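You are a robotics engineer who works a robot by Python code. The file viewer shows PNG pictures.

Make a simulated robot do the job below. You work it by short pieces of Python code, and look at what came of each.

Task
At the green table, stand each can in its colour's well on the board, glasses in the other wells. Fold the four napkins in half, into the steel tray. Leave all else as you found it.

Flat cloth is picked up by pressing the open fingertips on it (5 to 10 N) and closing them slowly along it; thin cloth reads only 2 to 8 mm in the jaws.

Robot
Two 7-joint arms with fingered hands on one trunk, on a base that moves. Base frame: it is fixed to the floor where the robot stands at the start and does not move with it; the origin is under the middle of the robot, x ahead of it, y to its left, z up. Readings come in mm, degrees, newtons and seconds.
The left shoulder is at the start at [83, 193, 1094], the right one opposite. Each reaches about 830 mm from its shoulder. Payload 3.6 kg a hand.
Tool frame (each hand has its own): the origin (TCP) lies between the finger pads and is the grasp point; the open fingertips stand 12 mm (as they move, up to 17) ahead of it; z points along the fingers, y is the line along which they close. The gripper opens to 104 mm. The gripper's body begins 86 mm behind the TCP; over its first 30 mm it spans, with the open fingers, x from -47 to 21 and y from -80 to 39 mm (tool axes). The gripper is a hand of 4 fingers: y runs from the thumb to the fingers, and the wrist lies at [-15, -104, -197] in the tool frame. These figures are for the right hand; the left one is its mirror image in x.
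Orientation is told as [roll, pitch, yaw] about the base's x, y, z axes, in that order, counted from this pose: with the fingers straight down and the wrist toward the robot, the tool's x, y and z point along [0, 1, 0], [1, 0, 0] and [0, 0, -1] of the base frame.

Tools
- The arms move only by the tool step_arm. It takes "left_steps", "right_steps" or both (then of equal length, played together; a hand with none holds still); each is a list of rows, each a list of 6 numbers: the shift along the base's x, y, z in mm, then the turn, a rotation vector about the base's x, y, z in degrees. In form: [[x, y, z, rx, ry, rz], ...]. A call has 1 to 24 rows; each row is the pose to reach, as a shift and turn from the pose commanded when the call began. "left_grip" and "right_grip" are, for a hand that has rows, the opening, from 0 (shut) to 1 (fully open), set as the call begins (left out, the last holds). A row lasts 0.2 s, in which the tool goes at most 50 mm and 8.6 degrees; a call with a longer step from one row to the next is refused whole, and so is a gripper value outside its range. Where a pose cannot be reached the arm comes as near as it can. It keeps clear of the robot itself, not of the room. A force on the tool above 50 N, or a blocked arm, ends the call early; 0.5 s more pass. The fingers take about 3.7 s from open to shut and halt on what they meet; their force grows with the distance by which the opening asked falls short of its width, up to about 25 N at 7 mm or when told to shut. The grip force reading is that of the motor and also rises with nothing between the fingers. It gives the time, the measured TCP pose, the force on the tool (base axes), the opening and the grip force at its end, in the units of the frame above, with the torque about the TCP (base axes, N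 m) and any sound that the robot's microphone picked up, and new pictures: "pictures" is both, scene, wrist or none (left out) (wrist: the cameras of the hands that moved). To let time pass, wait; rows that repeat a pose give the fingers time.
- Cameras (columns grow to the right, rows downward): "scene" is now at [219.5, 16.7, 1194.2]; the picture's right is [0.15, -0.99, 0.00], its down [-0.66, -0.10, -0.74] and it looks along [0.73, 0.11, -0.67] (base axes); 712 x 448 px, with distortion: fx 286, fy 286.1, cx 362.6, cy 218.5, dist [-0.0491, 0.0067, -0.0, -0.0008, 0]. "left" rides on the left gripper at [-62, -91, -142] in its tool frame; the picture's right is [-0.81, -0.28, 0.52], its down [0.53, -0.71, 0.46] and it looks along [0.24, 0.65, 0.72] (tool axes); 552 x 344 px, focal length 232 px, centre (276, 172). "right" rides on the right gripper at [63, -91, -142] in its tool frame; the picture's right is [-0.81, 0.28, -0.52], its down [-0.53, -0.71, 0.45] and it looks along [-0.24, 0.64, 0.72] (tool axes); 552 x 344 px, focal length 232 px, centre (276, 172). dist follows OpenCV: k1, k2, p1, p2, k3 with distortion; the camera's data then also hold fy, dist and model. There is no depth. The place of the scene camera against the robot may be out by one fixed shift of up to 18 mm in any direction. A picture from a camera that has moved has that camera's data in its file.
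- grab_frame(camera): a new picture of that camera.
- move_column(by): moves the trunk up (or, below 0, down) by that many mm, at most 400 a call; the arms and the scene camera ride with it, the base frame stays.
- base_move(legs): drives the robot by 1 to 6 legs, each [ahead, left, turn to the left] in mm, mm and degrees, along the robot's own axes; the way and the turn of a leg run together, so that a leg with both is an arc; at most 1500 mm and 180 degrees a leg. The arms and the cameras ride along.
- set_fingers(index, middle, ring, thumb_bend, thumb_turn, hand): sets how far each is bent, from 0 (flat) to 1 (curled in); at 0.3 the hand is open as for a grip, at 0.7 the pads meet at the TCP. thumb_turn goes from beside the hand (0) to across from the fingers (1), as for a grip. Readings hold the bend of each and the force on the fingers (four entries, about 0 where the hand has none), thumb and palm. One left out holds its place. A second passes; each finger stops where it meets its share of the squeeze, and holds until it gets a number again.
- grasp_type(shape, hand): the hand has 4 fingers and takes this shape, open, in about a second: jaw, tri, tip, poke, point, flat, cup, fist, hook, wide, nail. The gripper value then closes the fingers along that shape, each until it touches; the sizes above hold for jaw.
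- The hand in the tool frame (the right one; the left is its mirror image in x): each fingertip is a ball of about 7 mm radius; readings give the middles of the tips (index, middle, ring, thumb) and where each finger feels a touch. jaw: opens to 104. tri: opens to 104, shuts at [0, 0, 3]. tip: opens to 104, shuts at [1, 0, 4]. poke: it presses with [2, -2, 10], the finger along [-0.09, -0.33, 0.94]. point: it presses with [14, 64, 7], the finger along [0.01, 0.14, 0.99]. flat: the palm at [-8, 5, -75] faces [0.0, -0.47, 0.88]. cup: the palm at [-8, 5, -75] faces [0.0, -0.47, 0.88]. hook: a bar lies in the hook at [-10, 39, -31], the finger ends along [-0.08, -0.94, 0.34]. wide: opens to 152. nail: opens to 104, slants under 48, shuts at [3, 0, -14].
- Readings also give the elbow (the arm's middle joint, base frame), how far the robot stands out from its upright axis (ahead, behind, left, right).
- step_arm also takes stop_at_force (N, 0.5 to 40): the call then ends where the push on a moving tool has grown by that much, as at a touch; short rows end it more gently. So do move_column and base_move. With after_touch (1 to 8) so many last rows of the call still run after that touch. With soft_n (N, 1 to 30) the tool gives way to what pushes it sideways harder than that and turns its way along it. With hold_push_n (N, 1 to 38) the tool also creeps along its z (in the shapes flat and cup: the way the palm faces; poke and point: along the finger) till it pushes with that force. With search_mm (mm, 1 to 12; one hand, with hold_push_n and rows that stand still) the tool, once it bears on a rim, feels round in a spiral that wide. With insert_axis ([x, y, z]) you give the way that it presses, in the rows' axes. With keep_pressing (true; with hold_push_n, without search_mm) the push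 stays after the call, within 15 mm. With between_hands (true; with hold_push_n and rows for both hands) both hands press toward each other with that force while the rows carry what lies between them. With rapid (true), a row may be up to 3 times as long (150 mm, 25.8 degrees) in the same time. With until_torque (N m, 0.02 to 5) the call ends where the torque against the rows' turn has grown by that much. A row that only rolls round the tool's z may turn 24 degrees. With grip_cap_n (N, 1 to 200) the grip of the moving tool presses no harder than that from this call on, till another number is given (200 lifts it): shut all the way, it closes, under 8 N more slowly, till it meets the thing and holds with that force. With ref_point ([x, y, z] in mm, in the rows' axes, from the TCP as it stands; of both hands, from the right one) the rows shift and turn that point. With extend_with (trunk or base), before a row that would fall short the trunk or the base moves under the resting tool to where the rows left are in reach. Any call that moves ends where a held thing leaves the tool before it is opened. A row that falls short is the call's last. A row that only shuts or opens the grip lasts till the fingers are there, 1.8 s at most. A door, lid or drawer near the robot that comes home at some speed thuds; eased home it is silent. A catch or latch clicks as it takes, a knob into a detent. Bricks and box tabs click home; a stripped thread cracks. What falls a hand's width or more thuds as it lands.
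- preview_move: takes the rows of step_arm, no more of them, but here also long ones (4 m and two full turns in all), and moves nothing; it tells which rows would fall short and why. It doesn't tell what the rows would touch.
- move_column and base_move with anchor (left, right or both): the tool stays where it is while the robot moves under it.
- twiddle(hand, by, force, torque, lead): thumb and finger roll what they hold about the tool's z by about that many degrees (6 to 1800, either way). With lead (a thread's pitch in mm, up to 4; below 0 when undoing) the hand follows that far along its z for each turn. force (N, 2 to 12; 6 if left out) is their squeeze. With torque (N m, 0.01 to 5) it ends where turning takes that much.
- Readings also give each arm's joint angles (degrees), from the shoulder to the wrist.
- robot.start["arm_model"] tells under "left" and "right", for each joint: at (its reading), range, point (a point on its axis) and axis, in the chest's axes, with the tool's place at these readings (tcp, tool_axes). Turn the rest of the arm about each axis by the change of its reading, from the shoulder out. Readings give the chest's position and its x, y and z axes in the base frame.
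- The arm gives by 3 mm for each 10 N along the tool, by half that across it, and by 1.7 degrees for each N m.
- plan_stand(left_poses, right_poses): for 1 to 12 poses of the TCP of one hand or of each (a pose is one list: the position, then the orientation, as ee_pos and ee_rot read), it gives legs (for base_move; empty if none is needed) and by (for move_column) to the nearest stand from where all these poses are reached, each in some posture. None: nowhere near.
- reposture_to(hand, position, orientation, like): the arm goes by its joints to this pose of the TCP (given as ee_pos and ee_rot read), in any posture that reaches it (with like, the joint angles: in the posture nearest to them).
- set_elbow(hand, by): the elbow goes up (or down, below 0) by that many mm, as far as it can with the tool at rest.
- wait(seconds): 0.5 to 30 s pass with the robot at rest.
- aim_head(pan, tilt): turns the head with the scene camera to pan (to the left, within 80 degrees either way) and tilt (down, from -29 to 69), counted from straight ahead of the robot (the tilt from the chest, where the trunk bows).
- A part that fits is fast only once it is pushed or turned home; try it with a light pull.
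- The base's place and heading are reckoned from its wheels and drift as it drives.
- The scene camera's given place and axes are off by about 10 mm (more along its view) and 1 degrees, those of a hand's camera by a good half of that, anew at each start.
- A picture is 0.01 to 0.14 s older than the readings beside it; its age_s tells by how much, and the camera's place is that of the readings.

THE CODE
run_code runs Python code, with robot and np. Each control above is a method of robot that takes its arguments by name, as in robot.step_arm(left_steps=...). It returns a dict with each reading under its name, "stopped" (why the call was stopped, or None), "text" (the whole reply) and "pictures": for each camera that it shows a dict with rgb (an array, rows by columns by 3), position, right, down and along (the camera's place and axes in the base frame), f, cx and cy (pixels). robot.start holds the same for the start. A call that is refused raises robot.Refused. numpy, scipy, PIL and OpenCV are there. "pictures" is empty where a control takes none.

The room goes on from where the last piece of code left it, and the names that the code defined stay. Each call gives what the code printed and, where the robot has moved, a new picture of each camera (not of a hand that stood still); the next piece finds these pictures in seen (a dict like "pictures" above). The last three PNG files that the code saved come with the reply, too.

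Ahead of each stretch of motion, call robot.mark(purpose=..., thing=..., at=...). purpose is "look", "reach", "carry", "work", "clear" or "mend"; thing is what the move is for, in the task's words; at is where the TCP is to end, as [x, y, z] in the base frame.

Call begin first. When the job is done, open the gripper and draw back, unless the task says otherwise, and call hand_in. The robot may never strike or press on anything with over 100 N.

Request:
begin()

```text
The code runs in /workdir/runs/start0.
t: 0.0
left_ee_pos: [387.1, 347.6, 1039.5]
left_ee_rot: [0.0, 0.0, 0.0]
left_ft_force: [0.0, 0.0, 0.0]
left_torque: [0.0, 0.0, 0.0]
left_gripper_width: 103.6
left_grip_force: 0.1
left_shape: jaw
left_bend: [0.3, 0.3, 0.3, 0.3, 0.97]
left_finger forces: [0.0, 0.0, 0.0, 0.0, 0.1, 0.0]
left_fingertips: [[-6.4, 58.1, 2.8], [11.2, 58.3, 4.3], [27.5, 60.2, 0.1], [0.5, -59.1, 2.8]]
left_joint angles: [38.7, 78.2, 36.0, 131.8, 85.2, -99.7, 34.9]
left_elbow: [111.0, 502.0, 1049.0]
right_ee_pos: [407.5, -355.4, 1057.0]
right_ee_rot: [-0.1, -0.1, 0.1]
right_ft_force: [0.0, 0.0, 0.0]
right_torque: [0.0, 0.0, 0.0]
right_gripper_width: 103.6
right_grip_force: 0.0
right_shape: jaw
right_bend: [0.3, 0.3, 0.3, 0.3, 0.97]
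right_finger forces: [0.1, 0.1, 0.0, 0.0, 0.0, 0.1]
right_fingertips: [[6.8, 58.0, 2.7], [-10.6, 59.1, 4.1], [-27.5, 58.7, 0.3], [0.2, -59.1, 2.2]]
right_joint angles: [94.7, 95.1, -28.5, 126.0, -88.5, 84.3, -146.5]
right_elbow: [83.0, -505.0, 1123.0]
trunk travel left (down, up): [-325.0, 211.0]
robot x, y, heading: [-1.0, 1.3, 0.1]
stands out: [480.0, 280.0, 570.0, 570.0]
chest position: [66.0, -0.0, 1104.6]
chest axes: [[0.8387, 0.0, -0.5446], [0.0, 1.0, 0.0], [0.5446, 0.0, 0.8387]]
head pan, tilt: [8.9, 42.1]
at 0 s; pictures: scene, right, left
```

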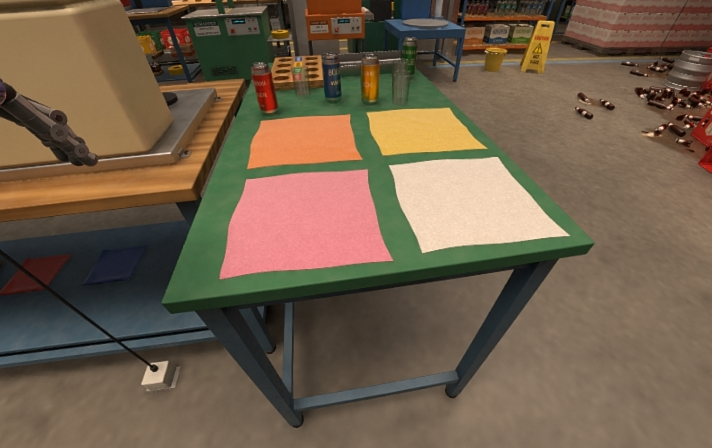

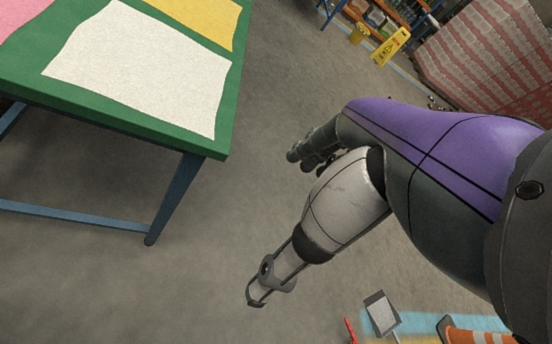

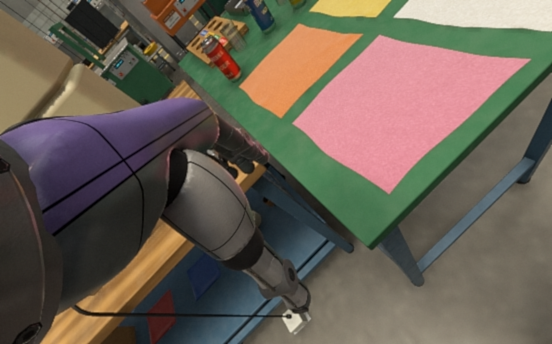

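```python
from PIL import Image
import cv2, json
s=robot.start
print(s.keys())
for k,p in s['pictures'].items():
    print(k,{a:(b if a!='rgb' else b.shape) for a,b in p.items()})
print(s['arm_model'])
im=s['pictures']['scene']['rgb']
Image.fromarray(im[20:140,220:460]).resize((1440,720),Image.LANCZOS).save('a.png')
Image.fromarray(im).resize((1424,896),Image.LANCZOS).save('b.png')
```

```text
dict_keys(['stopped', 'text', 't', 'left_ee_pos', 'left_ee_rot', 'left_ft_force', 'left_torque', 'left_gripper_width', 'left_grip_force', 'left_shape', 'left_bend', 'left_finger forces', 'left_fingertips', 'left_joint angles', 'left_elbow', 'right_ee_pos', 'right_ee_rot', 'right_ft_force', 'right_torque', 'right_gripper_width', 'right_grip_force', 'right_shape', 'right_bend', 'right_finger forces', 'right_fingertips', 'right_joint angles', 'right_elbow', 'trunk travel left (down, up)', 'robot x, y, heading', 'stands out', 'chest position', 'chest axes', 'head pan, tilt', 'pictures', 'arm_model'])
scene {'position': array([ 219.5,   16.7, 1194.2]), 'right': array([ 0.1544, -0.988 ,  0.    ]), 'down': array([-0.6623, -0.1035, -0.7421]), 'along': array([ 0.7332,  0.1146, -0.6703]), 'f': 286.0, 'cx': 362.6, 'cy': 218.5, 'fy': 286.1, 'dist': array([-0.0491,  0.0067, -0.    , -0.0008,  0.    ]), 'model': 'radial', 'age_s': 0.013, 'rgb': (448, 712, 3)}
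right {'position': array([ 315.6, -293.2, 1198.5]), 'right': array([ 0.2755, -0.8098,  0.518 ]), 'down': array([-0.7119, -0.5339, -0.4562]), 'along': array([ 0.646 , -0.2432, -0.7235]), 'f': 231.8, 'cx': 276.0, 'cy': 172.0, 'age_s': 0.031, 'rgb': (344, 552, 3)}
left {'position': array([ 296.7,  285.2, 1180.6]), 'right': array([-0.2751, -0.8097, -0.5183]), 'down': array([-0.7129,  0.5335, -0.4551]), 'along': array([ 0.6451,  0.2444, -0.7239]), 'f': 231.8, 'cx': 276.0, 'cy': 172.0, 'age_s': 0.038, 'rgb': (344, 552, 3)}
{'left': {'at': [38.71, 78.24, 35.96, 131.84, 85.21, -99.69, 34.91], 'range': [[-66.0, 170.0], [-23.0, 147.0], [-147.0, 147.0], [2.0, 144.0], [-164.0, 164.0], [-115.0, 115.0], [-172.0, 172.0]], 'point': [[20.0, 124.6, 0.0], [20.0, 192.6, 0.0], [31.9, 284.2, -14.9], [67.7, 501.5, -21.8], [86.6, 473.2, 68.7], [109.7, 362.8, 228.8], [161.3, 362.7, 210.0]], 'axis': [[0.0, -1.0, 0.0], [0.7804, 0.0, 0.6253], [-0.1275, -0.979, 0.1591], [0.9538, -0.165, -0.2511], [-0.1177, 0.5638, -0.8175], [-0.1959, -0.8202, -0.5375], [-0.9398, 0.0006, 0.3416]], 'slides': [False, False, False, False, False, False, False], 'tcp': [304.7, 347.6, 120.3], 'tool_axes': [[0.0005, 1.0, -0.0004], [0.8384, -0.0002, 0.545], [0.545, -0.0006, -0.8384]]}, 'right': {'at': [94.73, 95.1, -28.45, 125.98, -88.45, 84.3, -146.51], 'range': [[-66.0, 170.0], [-23.0, 147.0], [-147.0, 147.0], [2.0, 144.0], [-164.0, 164.0], [-115.0, 115.0], [-172.0, 172.0]], 'point': [[20.0, -124.6, 0.0], [20.0, -192.6, 0.0], [11.7, -285.8, -0.7], [4.1, -504.6, 24.4], [43.5, -478.1, 108.6], [117.1, -370.2, 254.5], [168.8, -370.2, 235.7]], 'axis': [[0.0, -1.0, 0.0], [0.0824, 0.0, -0.9966], [-0.0885, -0.996, -0.0073], [-0.912, 0.0781, 0.4026], [0.3761, 0.551, 0.745], [-0.1882, 0.8327, -0.5208], [0.9402, -0.0006, -0.3408]], 'slides':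 [False, False, False, False, False, False, False], 'tcp': [312.3, -355.4, 146.2], 'tool_axes': [[-0.0002, 1.0, -0.0025], [0.8379, 0.0016, 0.5458], [0.5458, -0.002, -0.8379]]}}
at 0 s; pictures: a.png, b.png
```

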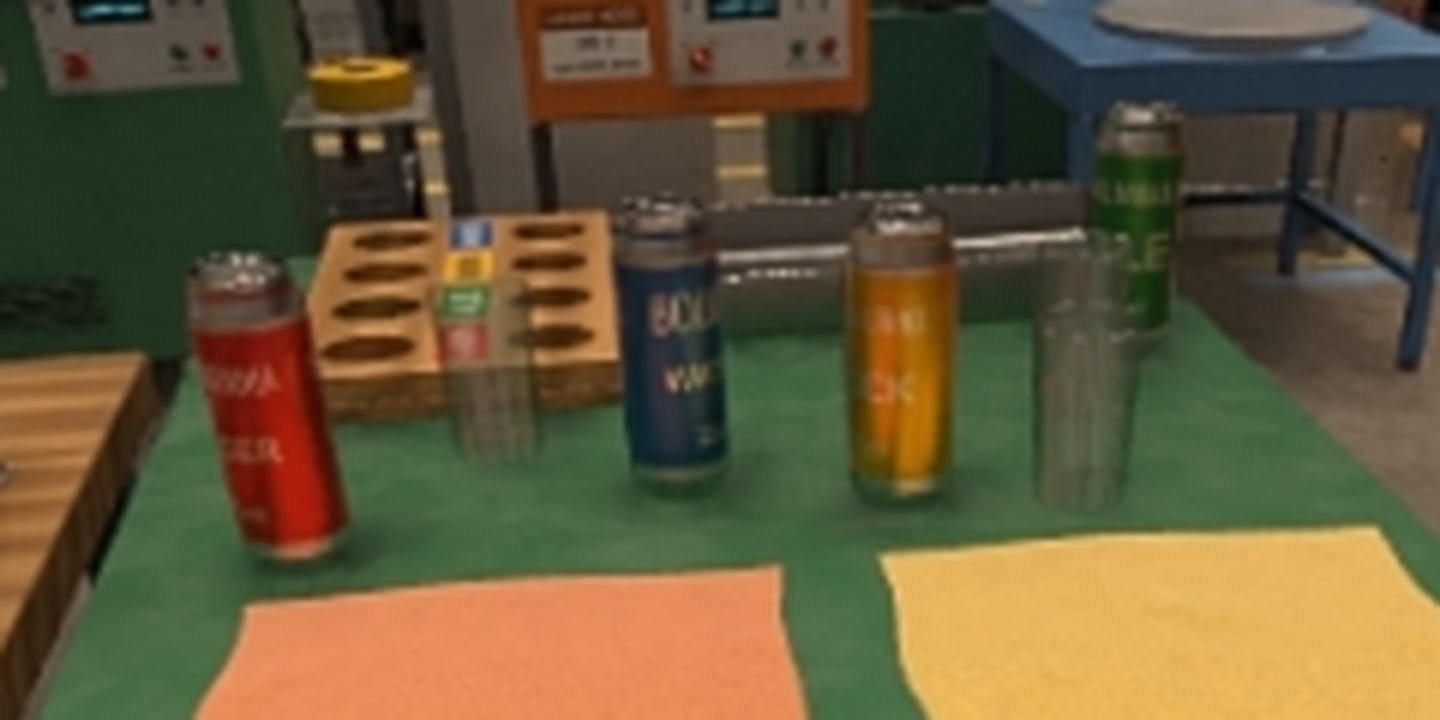

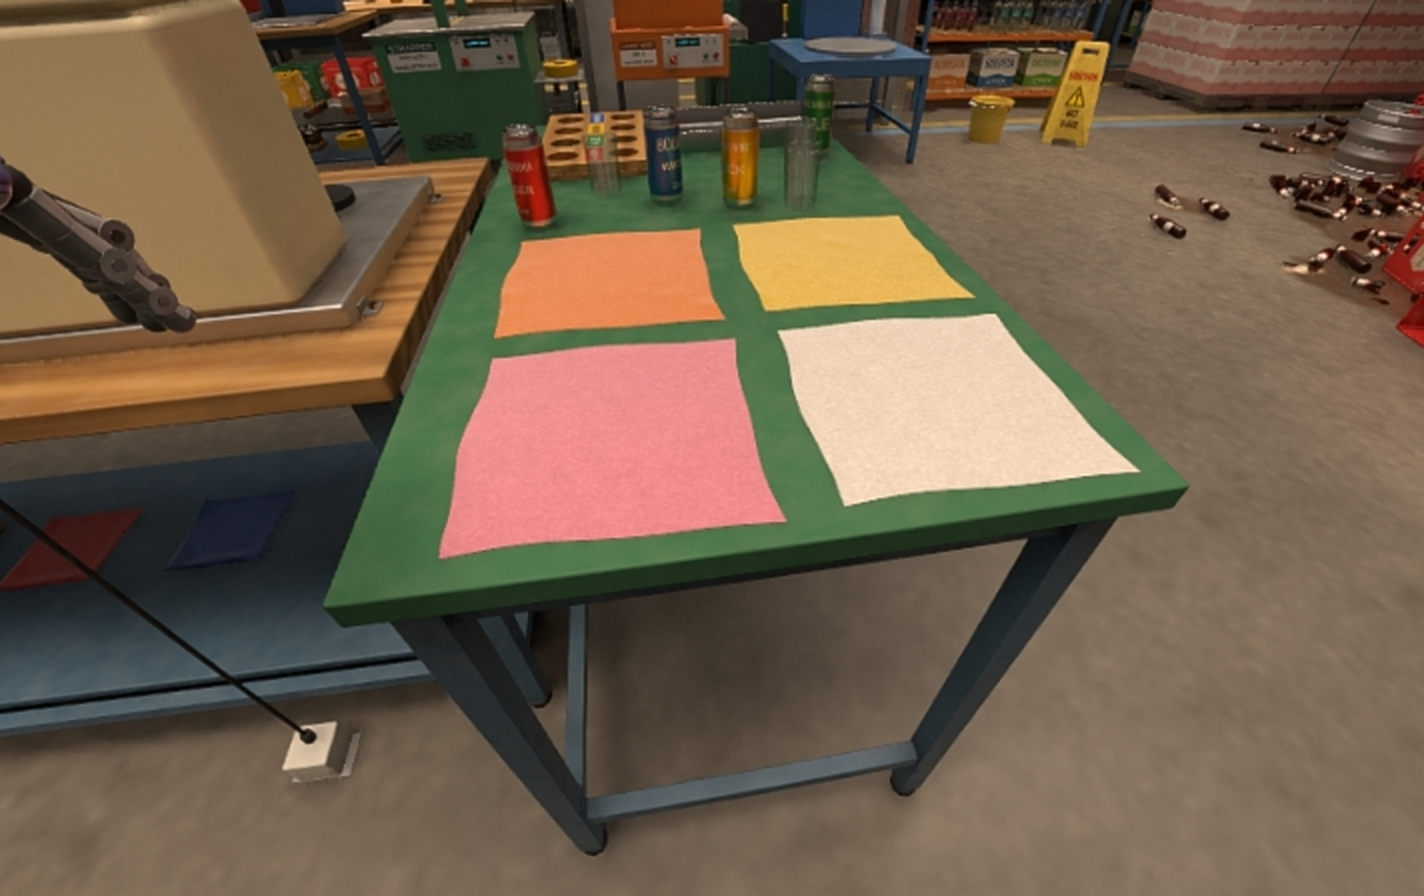

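```python
from scipy.spatial.transform import Rotation as Rot
np.set_printoptions(precision=1,suppress=True,linewidth=160)
def ray(p,u,v):
    if 'dist' in p and p.get('dist') is not None:
        K=np.array([[p['f'],0,p['cx']],[0,p.get('fy',p['f']),p['cy']],[0,0,1]])
        x,y=cv2.undistortPoints(np.array([[[u,v]]],float),K,np.array(p['dist'],float))[0,0]
    else:
        x,y=(u-p['cx'])/p['f'],(v-p['cy'])/p['f']
    d=x*np.array(p['right'])+y*np.array(p['down'])+np.array(p['along'])
    return np.array(p['position'],float),d/np.linalg.norm(d)
def onz(p,u,v,z):
    o,d=ray(p,u,v); return o+d*(z-o[2])/d[2]
def proj(p,X):
    X=np.atleast_2d(np.array(X,float))-p['position']
    c=np.stack([X@p['right'],X@p['down'],X@p['along']],1)
    if 'dist' in p:
        K=np.array([[p['f'],0,p['cx']],[0,p.get('fy',p['f']),p['cy']],[0,0,1]])
        return cv2.projectPoints(c,np.zeros(3),np.zeros(3),K,np.array(p['dist'],float))[0][:,0]
    return np.stack([c[:,0]/c[:,2]*p['f']+p['cx'],c[:,1]/c[:,2]*p['f']+p['cy']],1)
def tri(obs):
    A=np.zeros((3,3));b=np.zeros(3);R=[]
    for p,u,v in obs:
        o,d=ray(p,u,v);M=np.eye(3)-np.outer(d,d);A+=M;b+=M@o;R.append((o,M))
    X=np.linalg.solve(A,b)
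    return X,[round(float(np.linalg.norm(M@(X-o))),1) for o,M in R]
def crop(p,x0,y0,x1,y1,k,name,grid=10):
    im=p['rgb'] if isinstance(p,dict) else p
    a=np.array(Image.fromarray(im[y0:y1,x0:x1]).resize(((x1-x0)*k,(y1-y0)*k),Image.BICUBIC))
    if grid:
        for x in range((x0//grid+1)*grid,x1,grid):
            X=int((x-x0+.5)*k);cv2.line(a,(X,0),(X,8),(255,255,0),1);
            if x%(2*grid)==0: cv2.putText(a,str(x),(X-12,20),0,.4,(255,255,0),1)
        for y in range((y0//grid+1)*grid,y1,grid):
            Y=int((y-y0+.5)*k);cv2.line(a,(0,Y),(8,Y),(255,255,0),1)
            if y%(2*grid)==0: cv2.putText(a,str(y),(10,Y+4),0,.4,(255,255,0),1)
    Image.fromarray(a).save(name)
P0=s['pictures'];S,L,R_=P0['scene'],P0['left'],P0['right']
for n,o in dict(w1=[(S,422.5,253),(R_,41,74)],w2=[(S,569.5,235.5),(R_,215,140)],p1=[(S,220,278.5),(L,390,193)],p2=[(S,393,260.5),(L,531,59)],p3=[(S,367.5,169.5),(L,379,35)],p4=[(S,246.5,179),(L,292,123)],tc1=[(S,594,243),(R_,227,154)],tc2=[(S,162,303),(L,370,245)]).items():
    print(n,*tri(o))
crop(L,150,0,552,260,3,'a.png');crop(R_,0,0,300,200,4,'b.png')
```

```text
w1 [532.4 -30.6 851.1] [2.6, 2.6]
w2 [ 597.6 -275.2  861.3] [1.7, 1.7]
p1 [430.3 253.5 863.4] [4.6, 4.6]
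p2 [502.3  13.9 858.5] [1.5, 1.5]
p3 [732.5  86.5 865.3] [0.8, 0.8]
p4 [655.1 320.5 872.2] [1.7, 1.7]
tc1 [ 581.5 -306.4  865.4] [2.1, 2.1]
tc2 [381.9 311.2 862.4] [6.0, 6.0]
at 0 s; pictures: a.png, b.png
```

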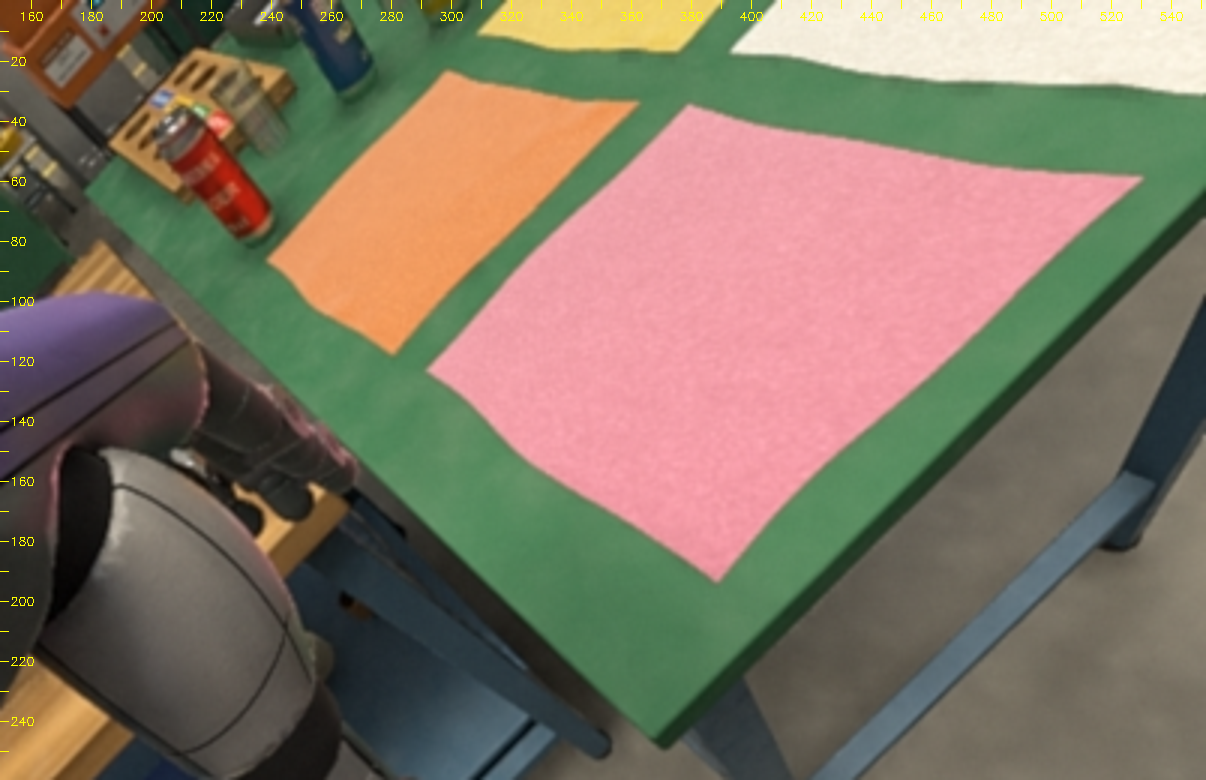

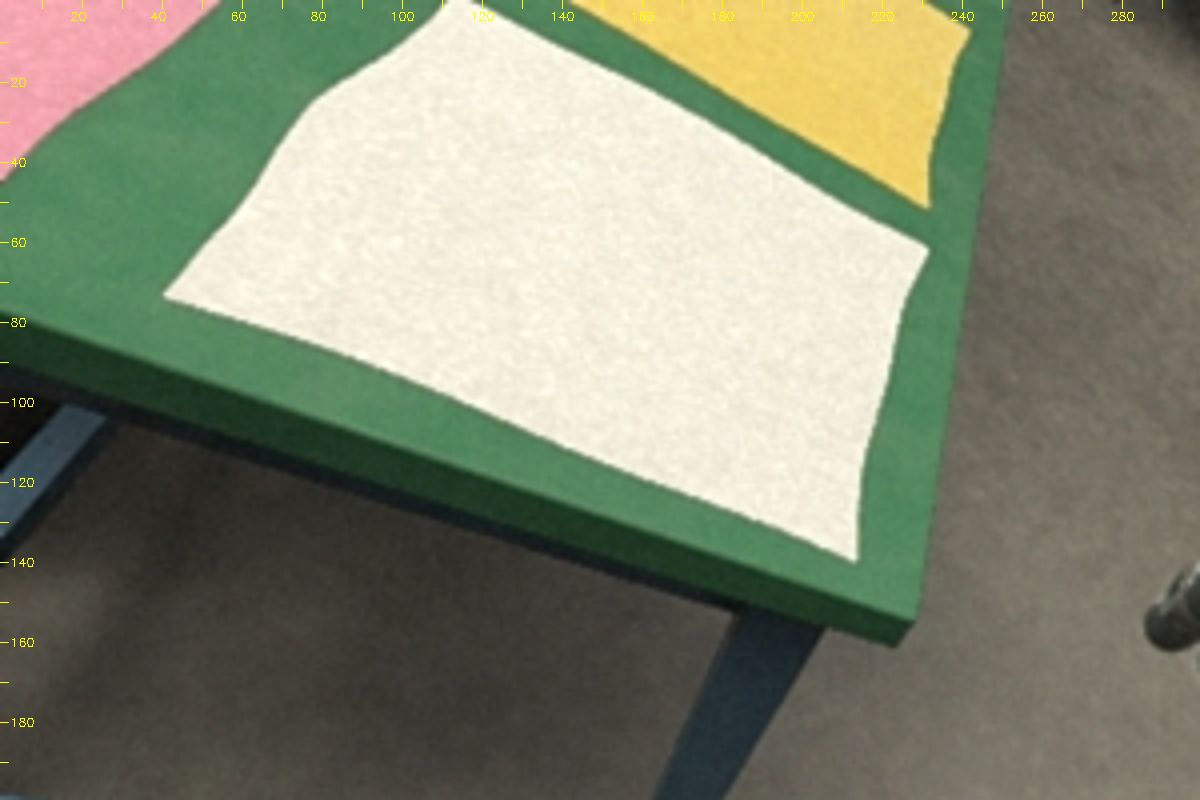

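```python
def ortho(p,z,x0,x1,y0,y1,k=1.0,name=None,step=100):
    # image: up = +x, left=+y
    xs=np.arange(x1,x0,-1/k);ys=np.arange(y1,y0,-1/k)
    X,Y=np.meshgrid(xs,ys,indexing='ij')
    pts=np.stack([X.ravel(),Y.ravel(),np.full(X.size,z)],1)
    c=pts-p['position'];cx=c@p['right'];cy=c@p['down'];cz=c@p['along']
    a=cx/np.maximum(cz,1e-3);b=cy/np.maximum(cz,1e-3)
    if 'dist' in p:
        k1,k2,p1,p2,k3=p['dist'];r2=a*a+b*b;f=1+k1*r2+k2*r2*r2
        a,b=a*f+2*p1*a*b+p2*(r2+2*a*a),b*f+p1*(r2+2*b*b)+2*p2*a*b
    u=(a*p['f']+p['cx']).reshape(X.shape).astype(np.float32);v=(b*p.get('fy',p['f'])+p['cy']).reshape(X.shape).astype(np.float32)
    u[(cz<=1).reshape(X.shape)]=-5
    im=cv2.remap(p['rgb'],u,v,cv2.INTER_CUBIC)
    if name:
        g=im.copy()
        for x in range(int(np.ceil(x0/step))*step,int(x1),step):
            r=int((x1-x)*k);cv2.line(g,(0,r),(g.shape[1],r),(255,255,255),1);cv2.putText(g,str(x),(2,r-2),0,.45,(255,255,0),1)
        for y in range(int(np.ceil(y0/step))*step,int(y1),step):
            r=int((y1-y)*k);cv2.line(g,(r,0),(r,g.shape[0]),(255,255,255),1);cv2.putText(g,str(y),(r+2,12),0,.45,(255,255,0),1)
        g=cv2.addWeighted(g,.55,im,.45,0)
        Image.fromarray(g).save(name)
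    return im
ortho(S,860,300,2000,-500,900,.65,'a.png');
for n,(u,v) in dict(c1=(162,303),c2=(594,243),far_r=(415,68),far_l=(254,63),red=(269,110),g1=(303,94),blue=(333,99),yel=(371,102),g2=(401,102),green=(408,76),b1=(274,90),b2=(323,87)).items(): print(n,onz(S,u,v,860))
```

```text
c1 [376.7 313.2 860. ]
c2 [ 584.5 -311.   860. ]
far_r [1581.2   -0.6  860. ]
far_l [1565.   733.7  860. ]
red [1031.   433.9  860. ]
g1 [1183.9  374.6  860. ]
blue [1150.6  260.9  860. ]
yel [1142.4  133.4  860. ]
g2 [1158.4   37.8  860. ]
green [1454.6   25.3  860. ]
b1 [1211.5  491.3  860. ]
b2 [1266.4  325.6  860. ]
at 0 s; pictures: a.png
```

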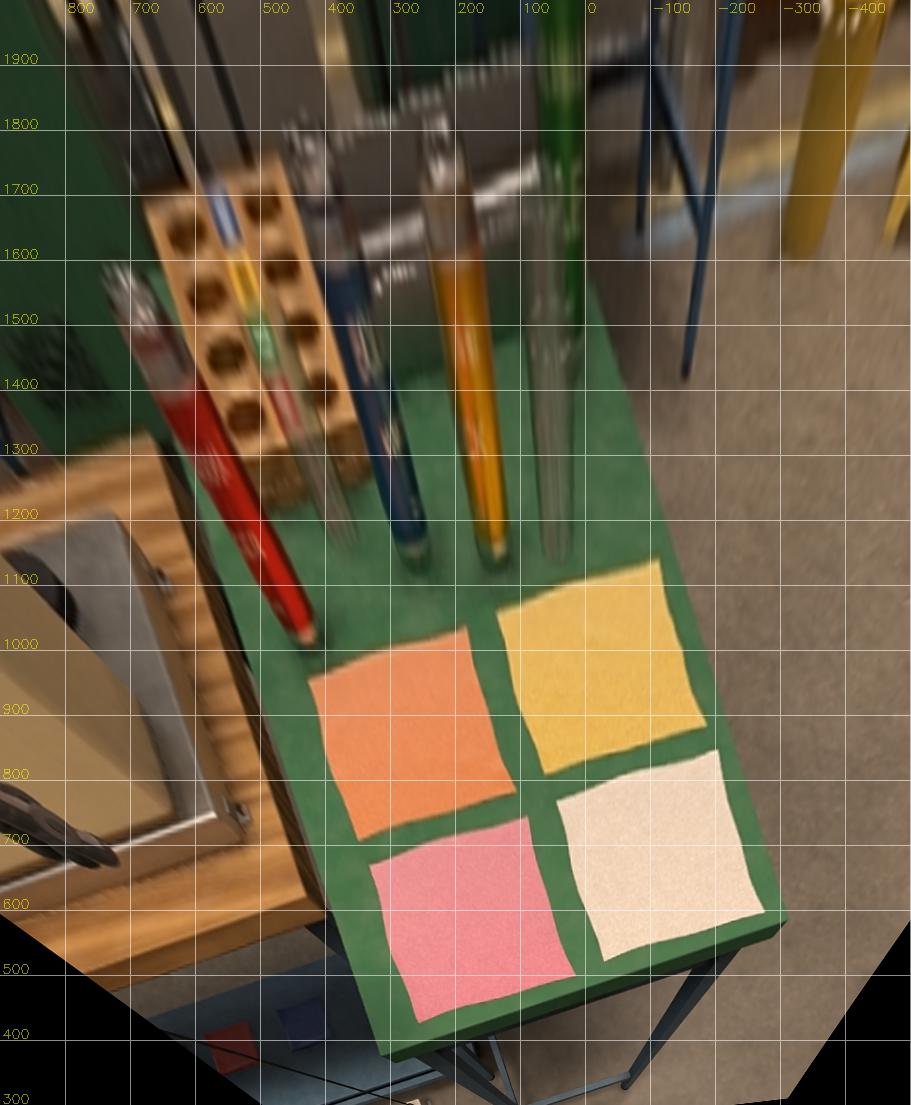

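```python
robot.mark(purpose='look',thing='floor beside the green table',at=[407,-355,1057])
r=robot.aim_head(pan=-40,tilt=42)
S1=r['pictures']['scene']
ortho(S1,0,-600,2400,-2200,800,.33,'a.png',step=200);
```

```text
at 2 s; pictures: scene, a.png
```

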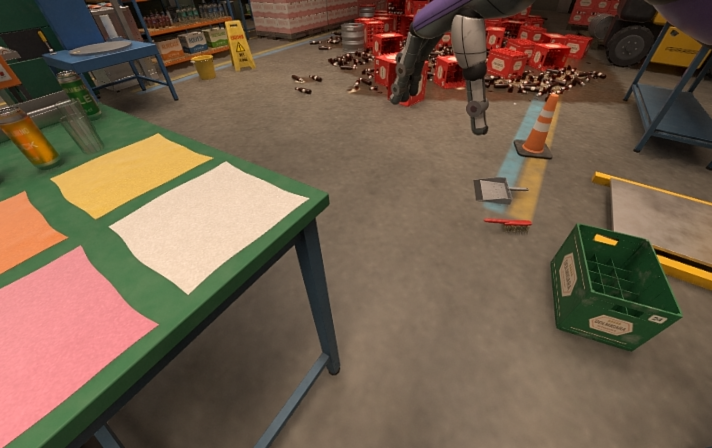

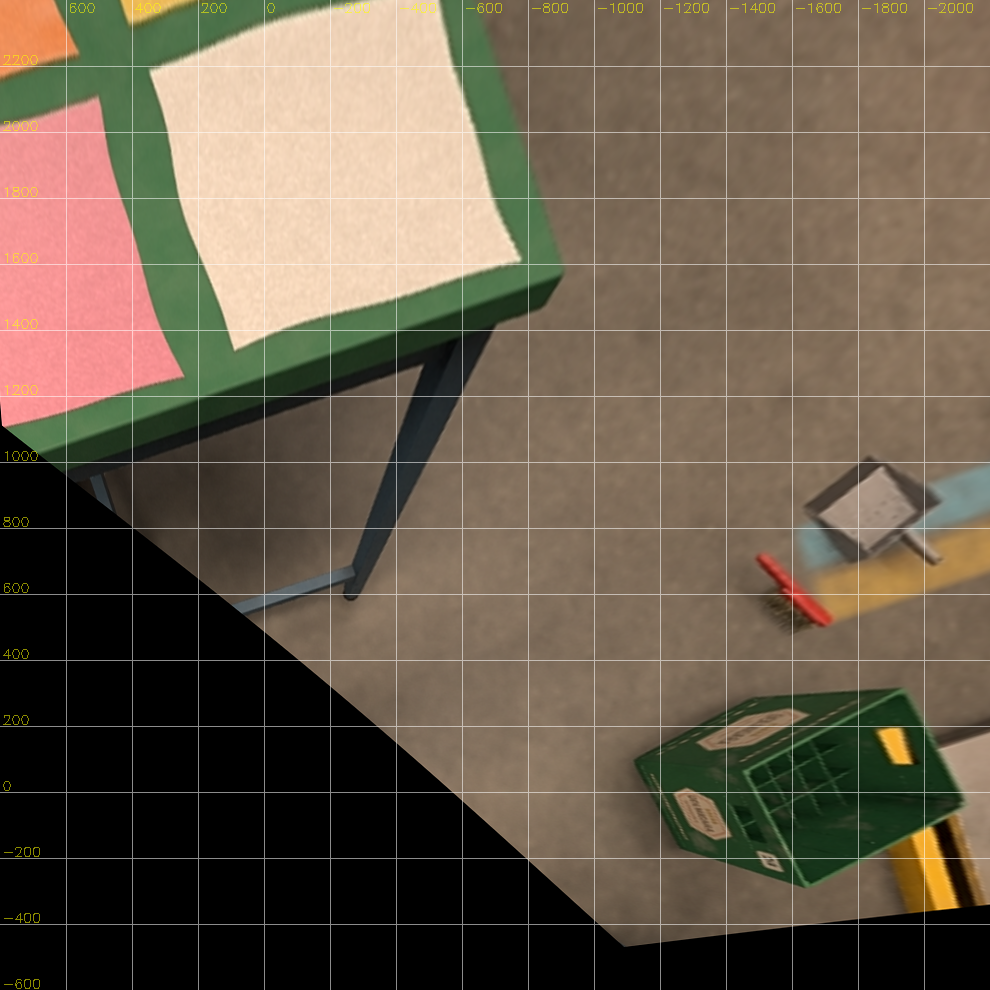

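```python
def show(r,keys=('stopped','t','robot x, y, heading','chest position','trunk travel left (down, up)','stands out','left_ee_pos','left_ee_rot','right_ee_pos','right_ee_rot')):
    for k in keys: print(k,':',r.get(k))
robot.mark(purpose='reach',thing='cans on the green table',at=[1050,-130,1230])
r=robot.move_column(by=180);show(r);print(r['chest axes'])
r=robot.base_move(legs=[[-110,-608,54]]);show(r)
S2=r['pictures']['scene'];print(S2['position'],S2['along'])
```

```text
stopped : None
t : 4.5
robot x, y, heading : [-1.0, 1.3, 0.1]
chest position : [9.4, 0.0, 1287.9]
trunk travel left (down, up) : [-505.0, 31.0]
stands out : [480.0, 260.0, 570.0, 570.0]
left_ee_pos : [387.0, 347.6, 1219.2]
left_ee_rot : [-0.2, 0.2, -0.1]
right_ee_pos : [407.4, -355.1, 1236.7]
right_ee_rot : [0.0, -0.2, 0.2]
[[0.9694, 0.0, -0.2455], [0.0, 1.0, 0.0], [0.2455, 0.0, 0.9694]]
stopped : None
t : 10.1
robot x, y, heading : [166.5, -565.9, 51.9]
chest position : [170.2, -555.9, 1287.8]
trunk travel left (down, up) : [-505.0, 31.0]
stands out : [480.0, 260.0, 570.0, 570.0]
left_ee_pos : [128.9, -44.5, 1219.9]
left_ee_rot : [-0.1, 0.1, 51.9]
right_ee_pos : [694.9, -461.3, 1236.8]
right_ee_rot : [0.0, -0.2, 52.2]
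[ 292.7 -512.1 1389.9] [ 0.7  0.2 -0.7]
at 10 s; pictures: scene, right, left
```

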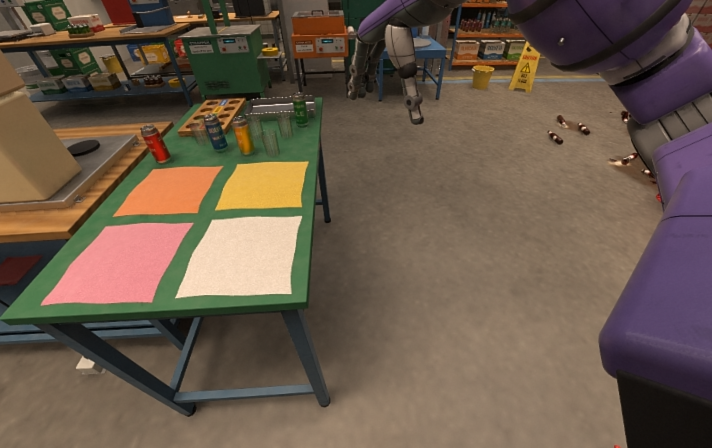

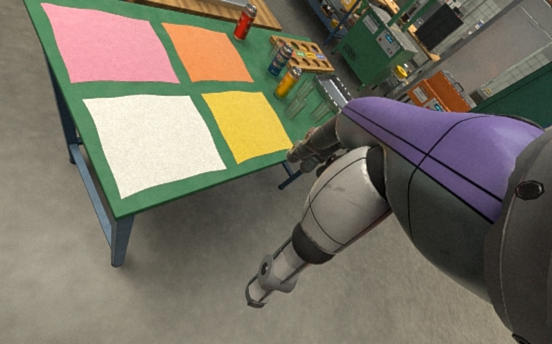

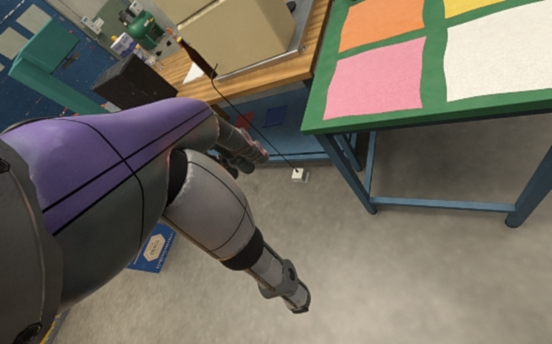

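```python
P2=r['pictures'];P2=dict(seen)
crop(seen['scene'],130,85,340,175,6,'a.png')
for n,(u,v) in dict(c1=(2,317),c2=(307,300),far_r=(322,96),leg=(325,403),leg2=(327,221)).items(): print(n,onz(S2,u,v,860 if 'leg' not in n else 0))
ortho(S2,860,300,2000,-500,900,.65,'b.png');
```

```text
c1 [407.6 290.  860. ]
c2 [ 593.4 -327.5  860. ]
far_r [1793.5   32.4  860. ]
leg [ 616.5 -278.     0. ]
leg2 [1727.3   57.1    0. ]
at 10 s; pictures: a.png, b.png
```

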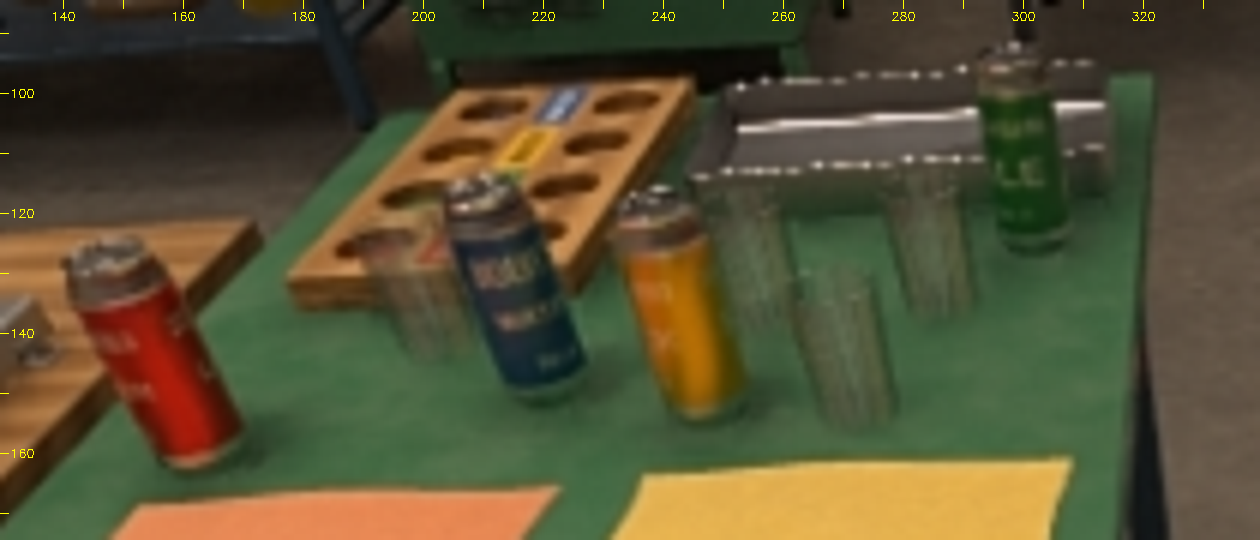

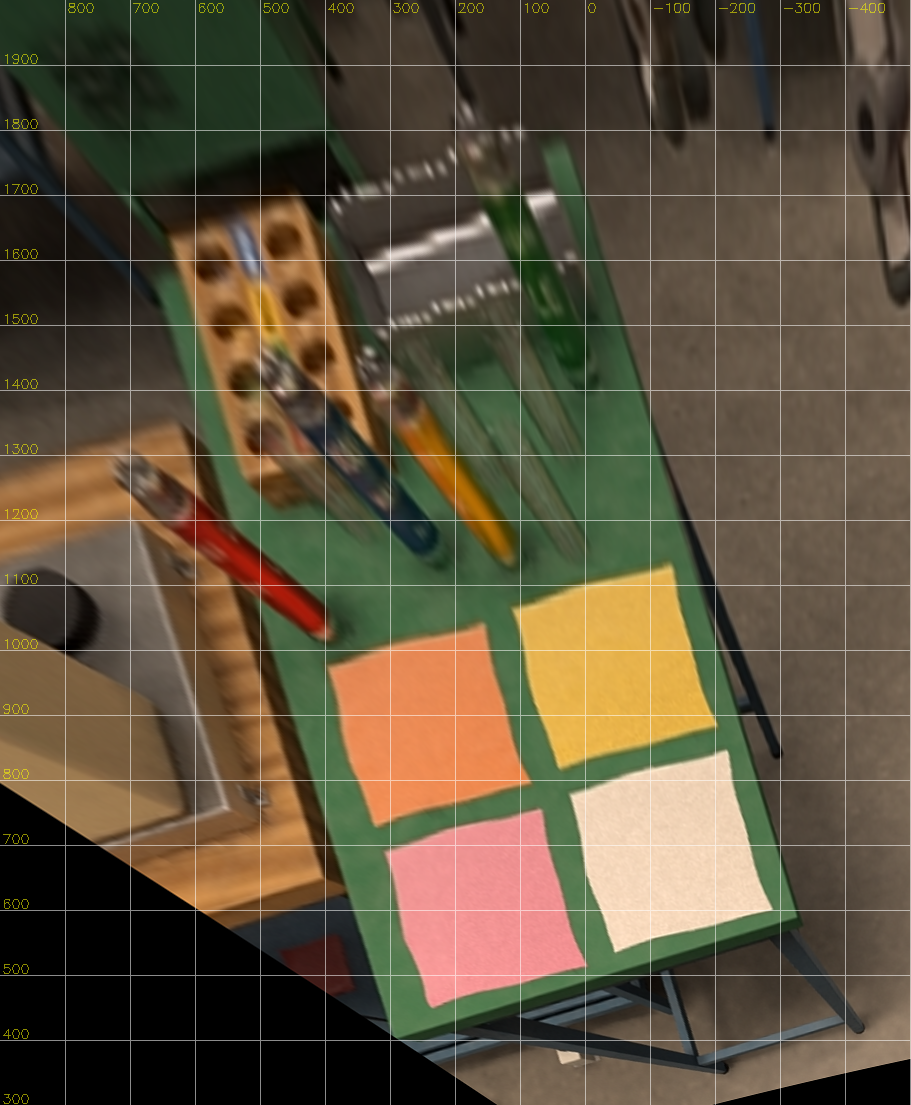

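```python
def leg(a,b):
    th=np.radians(b[2]-a[2]);d=np.array(b[:2])-np.array(a[:2]);h=np.radians(a[2])+th/2
    v=np.array([[np.cos(h),np.sin(h)],[-np.sin(h),np.cos(h)]])@d
    if abs(th)>1e-6: v*= (th/2)/np.sin(th/2)
    return [float(v[0]),float(v[1]),float(b[2]-a[2])]
TO=np.array([593,-327.]);TA=16.7
def tb(u,w):
    a=np.radians(TA);return TO+u*np.array([np.cos(a),np.sin(a)])+w*np.array([-np.sin(a),np.cos(a)])
a=r['robot x, y, heading'];b=[*tb(0,-460),TA+90];c=[*tb(850,-360),TA+90]
legs=[leg(a,b),leg(b,c)];print(legs)
robot.mark(purpose='reach',thing='cans on the green table',at=[*tb(1200,50),1237])
r=robot.base_move(legs=legs);show(r)
r=robot.aim_head(pan=0,tilt=42);show(r,['head pan, tilt'])
S3=r['pictures']['scene'];print(S3['position'],S3['along']*100)
```

```text
[[-98.1609993232885, -609.3834655113495, 54.800000000000004], [99.99999999999991, -850.0000000000002, 0.0]]
stopped : None
t : 23.0
robot x, y, heading : [1511.7, -435.6, 105.7]
chest position : [1508.6, -426.4, 1287.7]
trunk travel left (down, up) : [-505.0, 31.0]
stands out : [480.0, 260.0, 570.0, 570.0]
left_ee_pos : [1072.0, -156.9, 1219.7]
left_ee_rot : [-0.1, 0.1, 105.6]
right_ee_pos : [1743.1, 52.6, 1236.5]
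right_ee_rot : [0.1, -0.2, 105.9]
head pan, tilt : [0.0, 41.9]
[1471.2 -296.5 1389.9] [-20.2  71.6 -66.8]
at 24 s; pictures: scene, right, left
```

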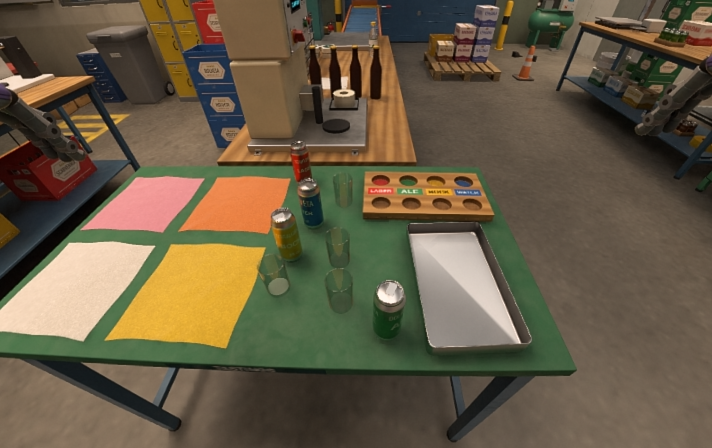

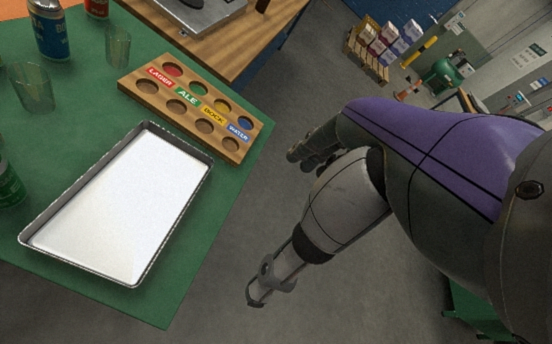

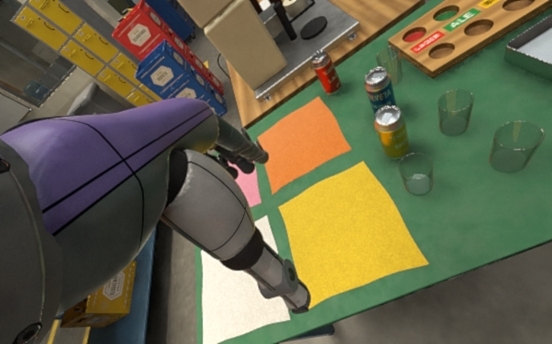

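```python
def avg(cam,n=4):
    ps=[robot.grab_frame(camera=cam) for _ in range(n)]
    ps=[p['pictures'][cam] if 'pictures' in p else p for p in ps]
    q=dict(ps[0]);q['rgb']=np.mean([p['rgb'].astype(float) for p in ps],0).round().astype(np.uint8);return q
P3={c:avg(c) for c in ('scene','left','right')}
crop(P3['scene'],350,160,510,240,8,'a.png')
crop(P3['scene'],245,130,415,350,5,'b.png')
crop(P3['right'],0,0,280,300,4,'c.png')
for c in P3: print(c,P3[c]['position'],P3[c]['along']*100)
```

```text
scene [1471.2 -296.5 1389.9] [-20.2  71.6 -66.8]
left [1155.5 -227.8 1361.1] [-40.6  55.6 -72.5]
right [1706.3  -52.9 1378.3] [  5.7  69.  -72.2]
at 24 s; pictures: a.png, b.png, c.png
```

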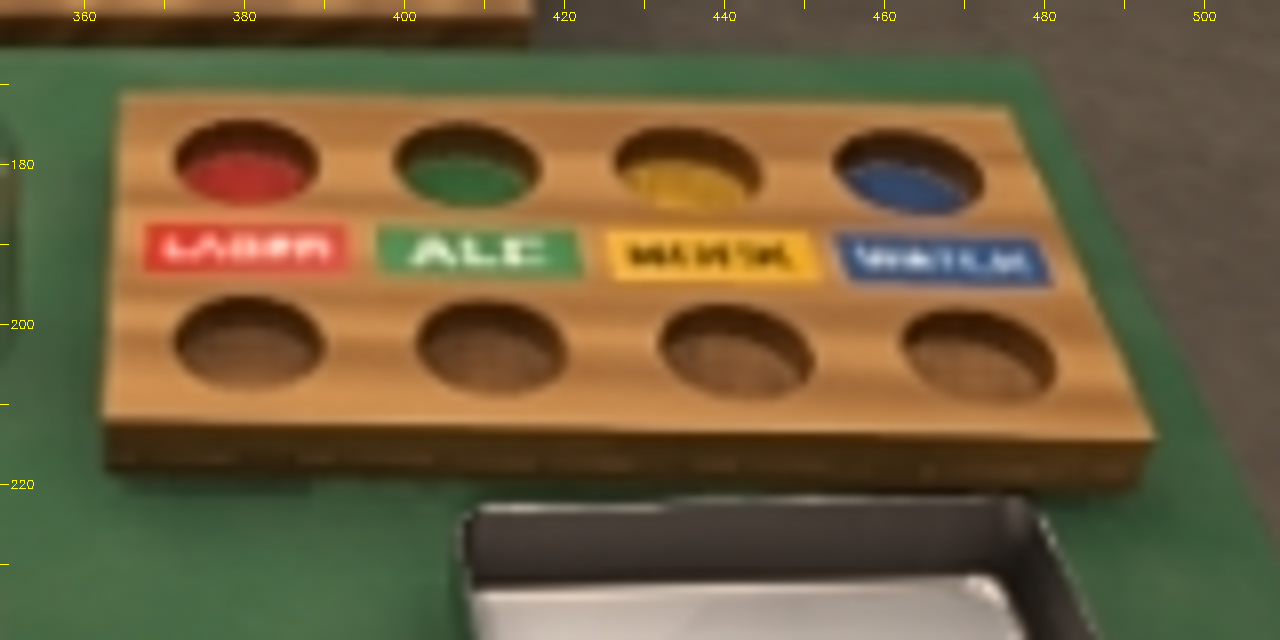

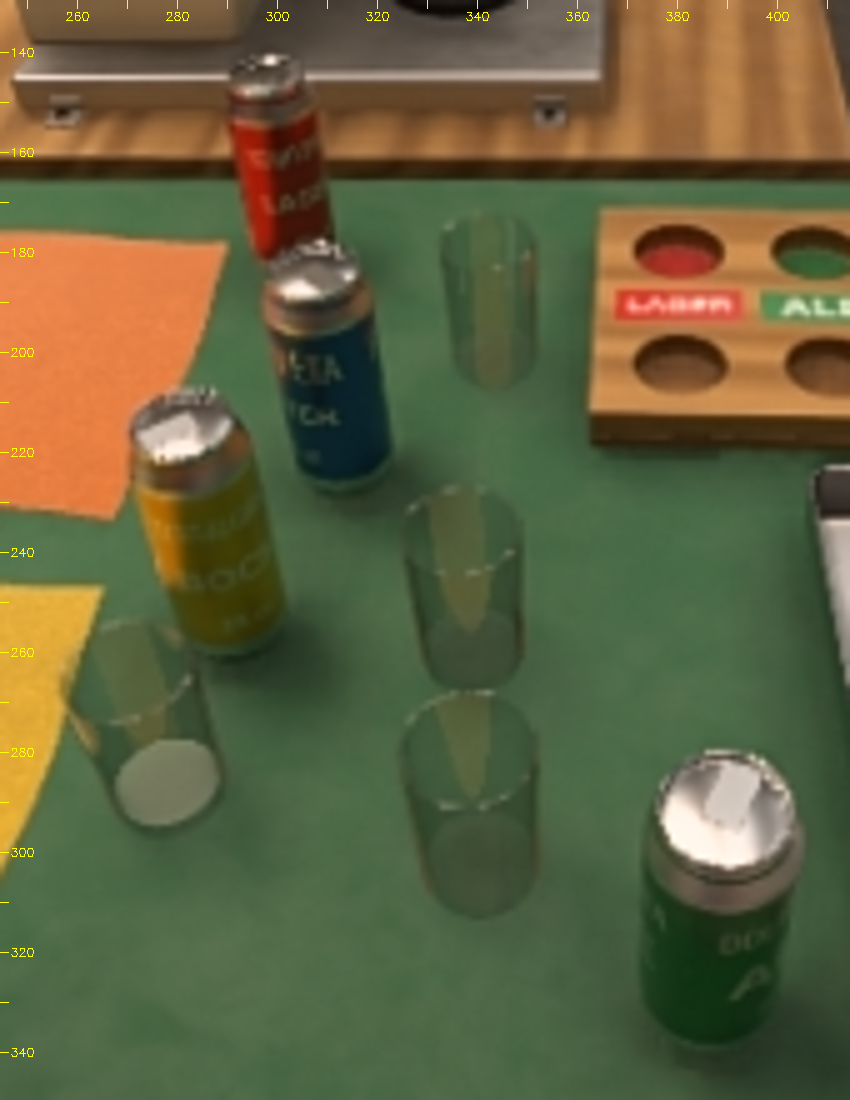

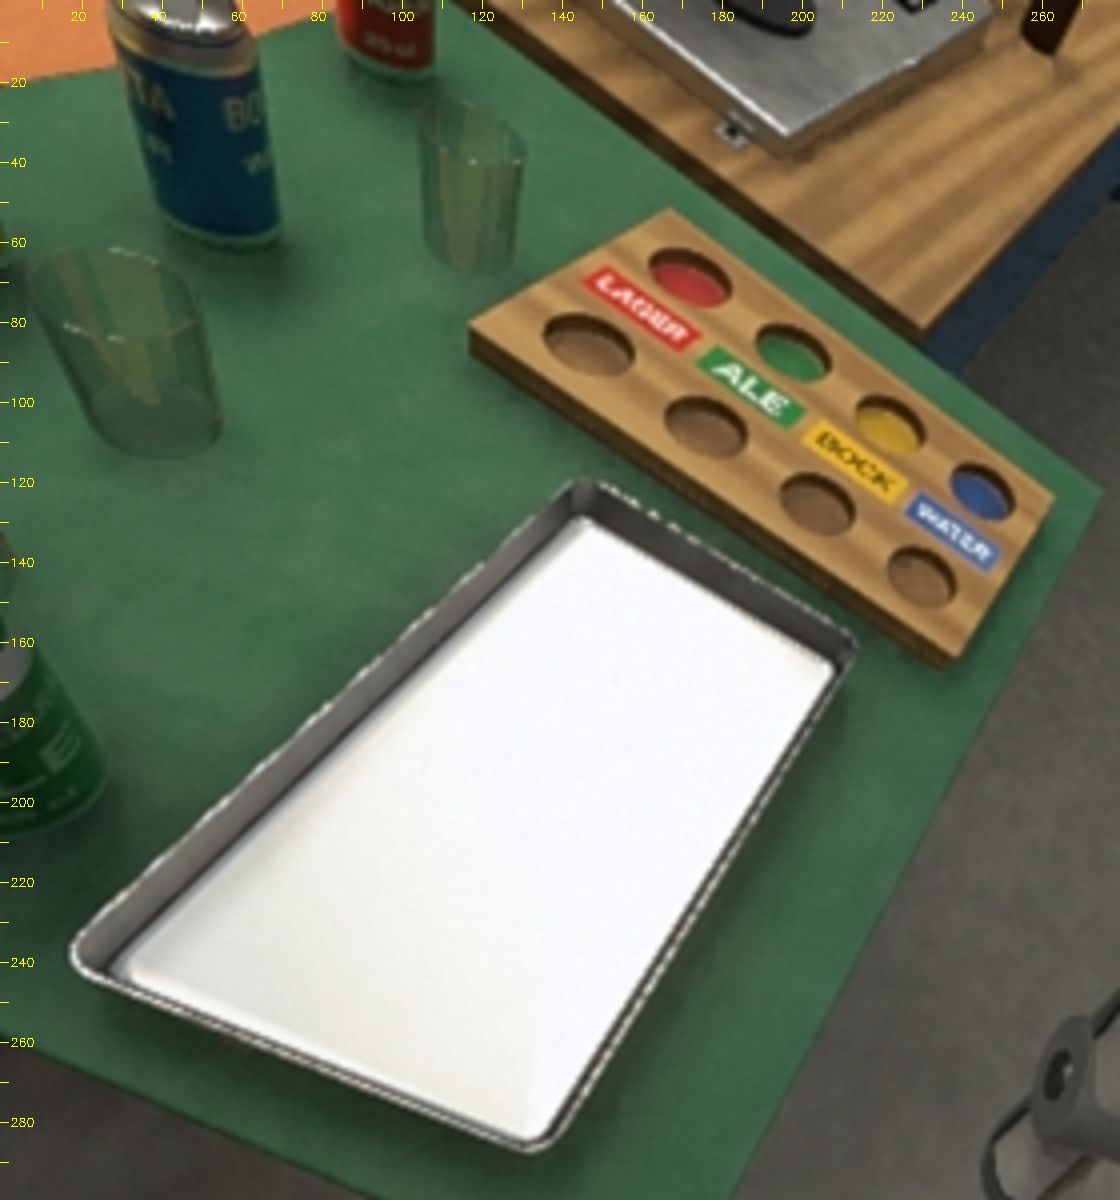

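```python
crop(P3['left'],300,0,552,210,5,'a.png')
crop(P3['right'],110,40,280,175,8,'b.png')
crop(P3['scene'],0,155,300,375,4,'c.png')
```

```text
at 24 s; pictures: a.png, b.png, c.png
```

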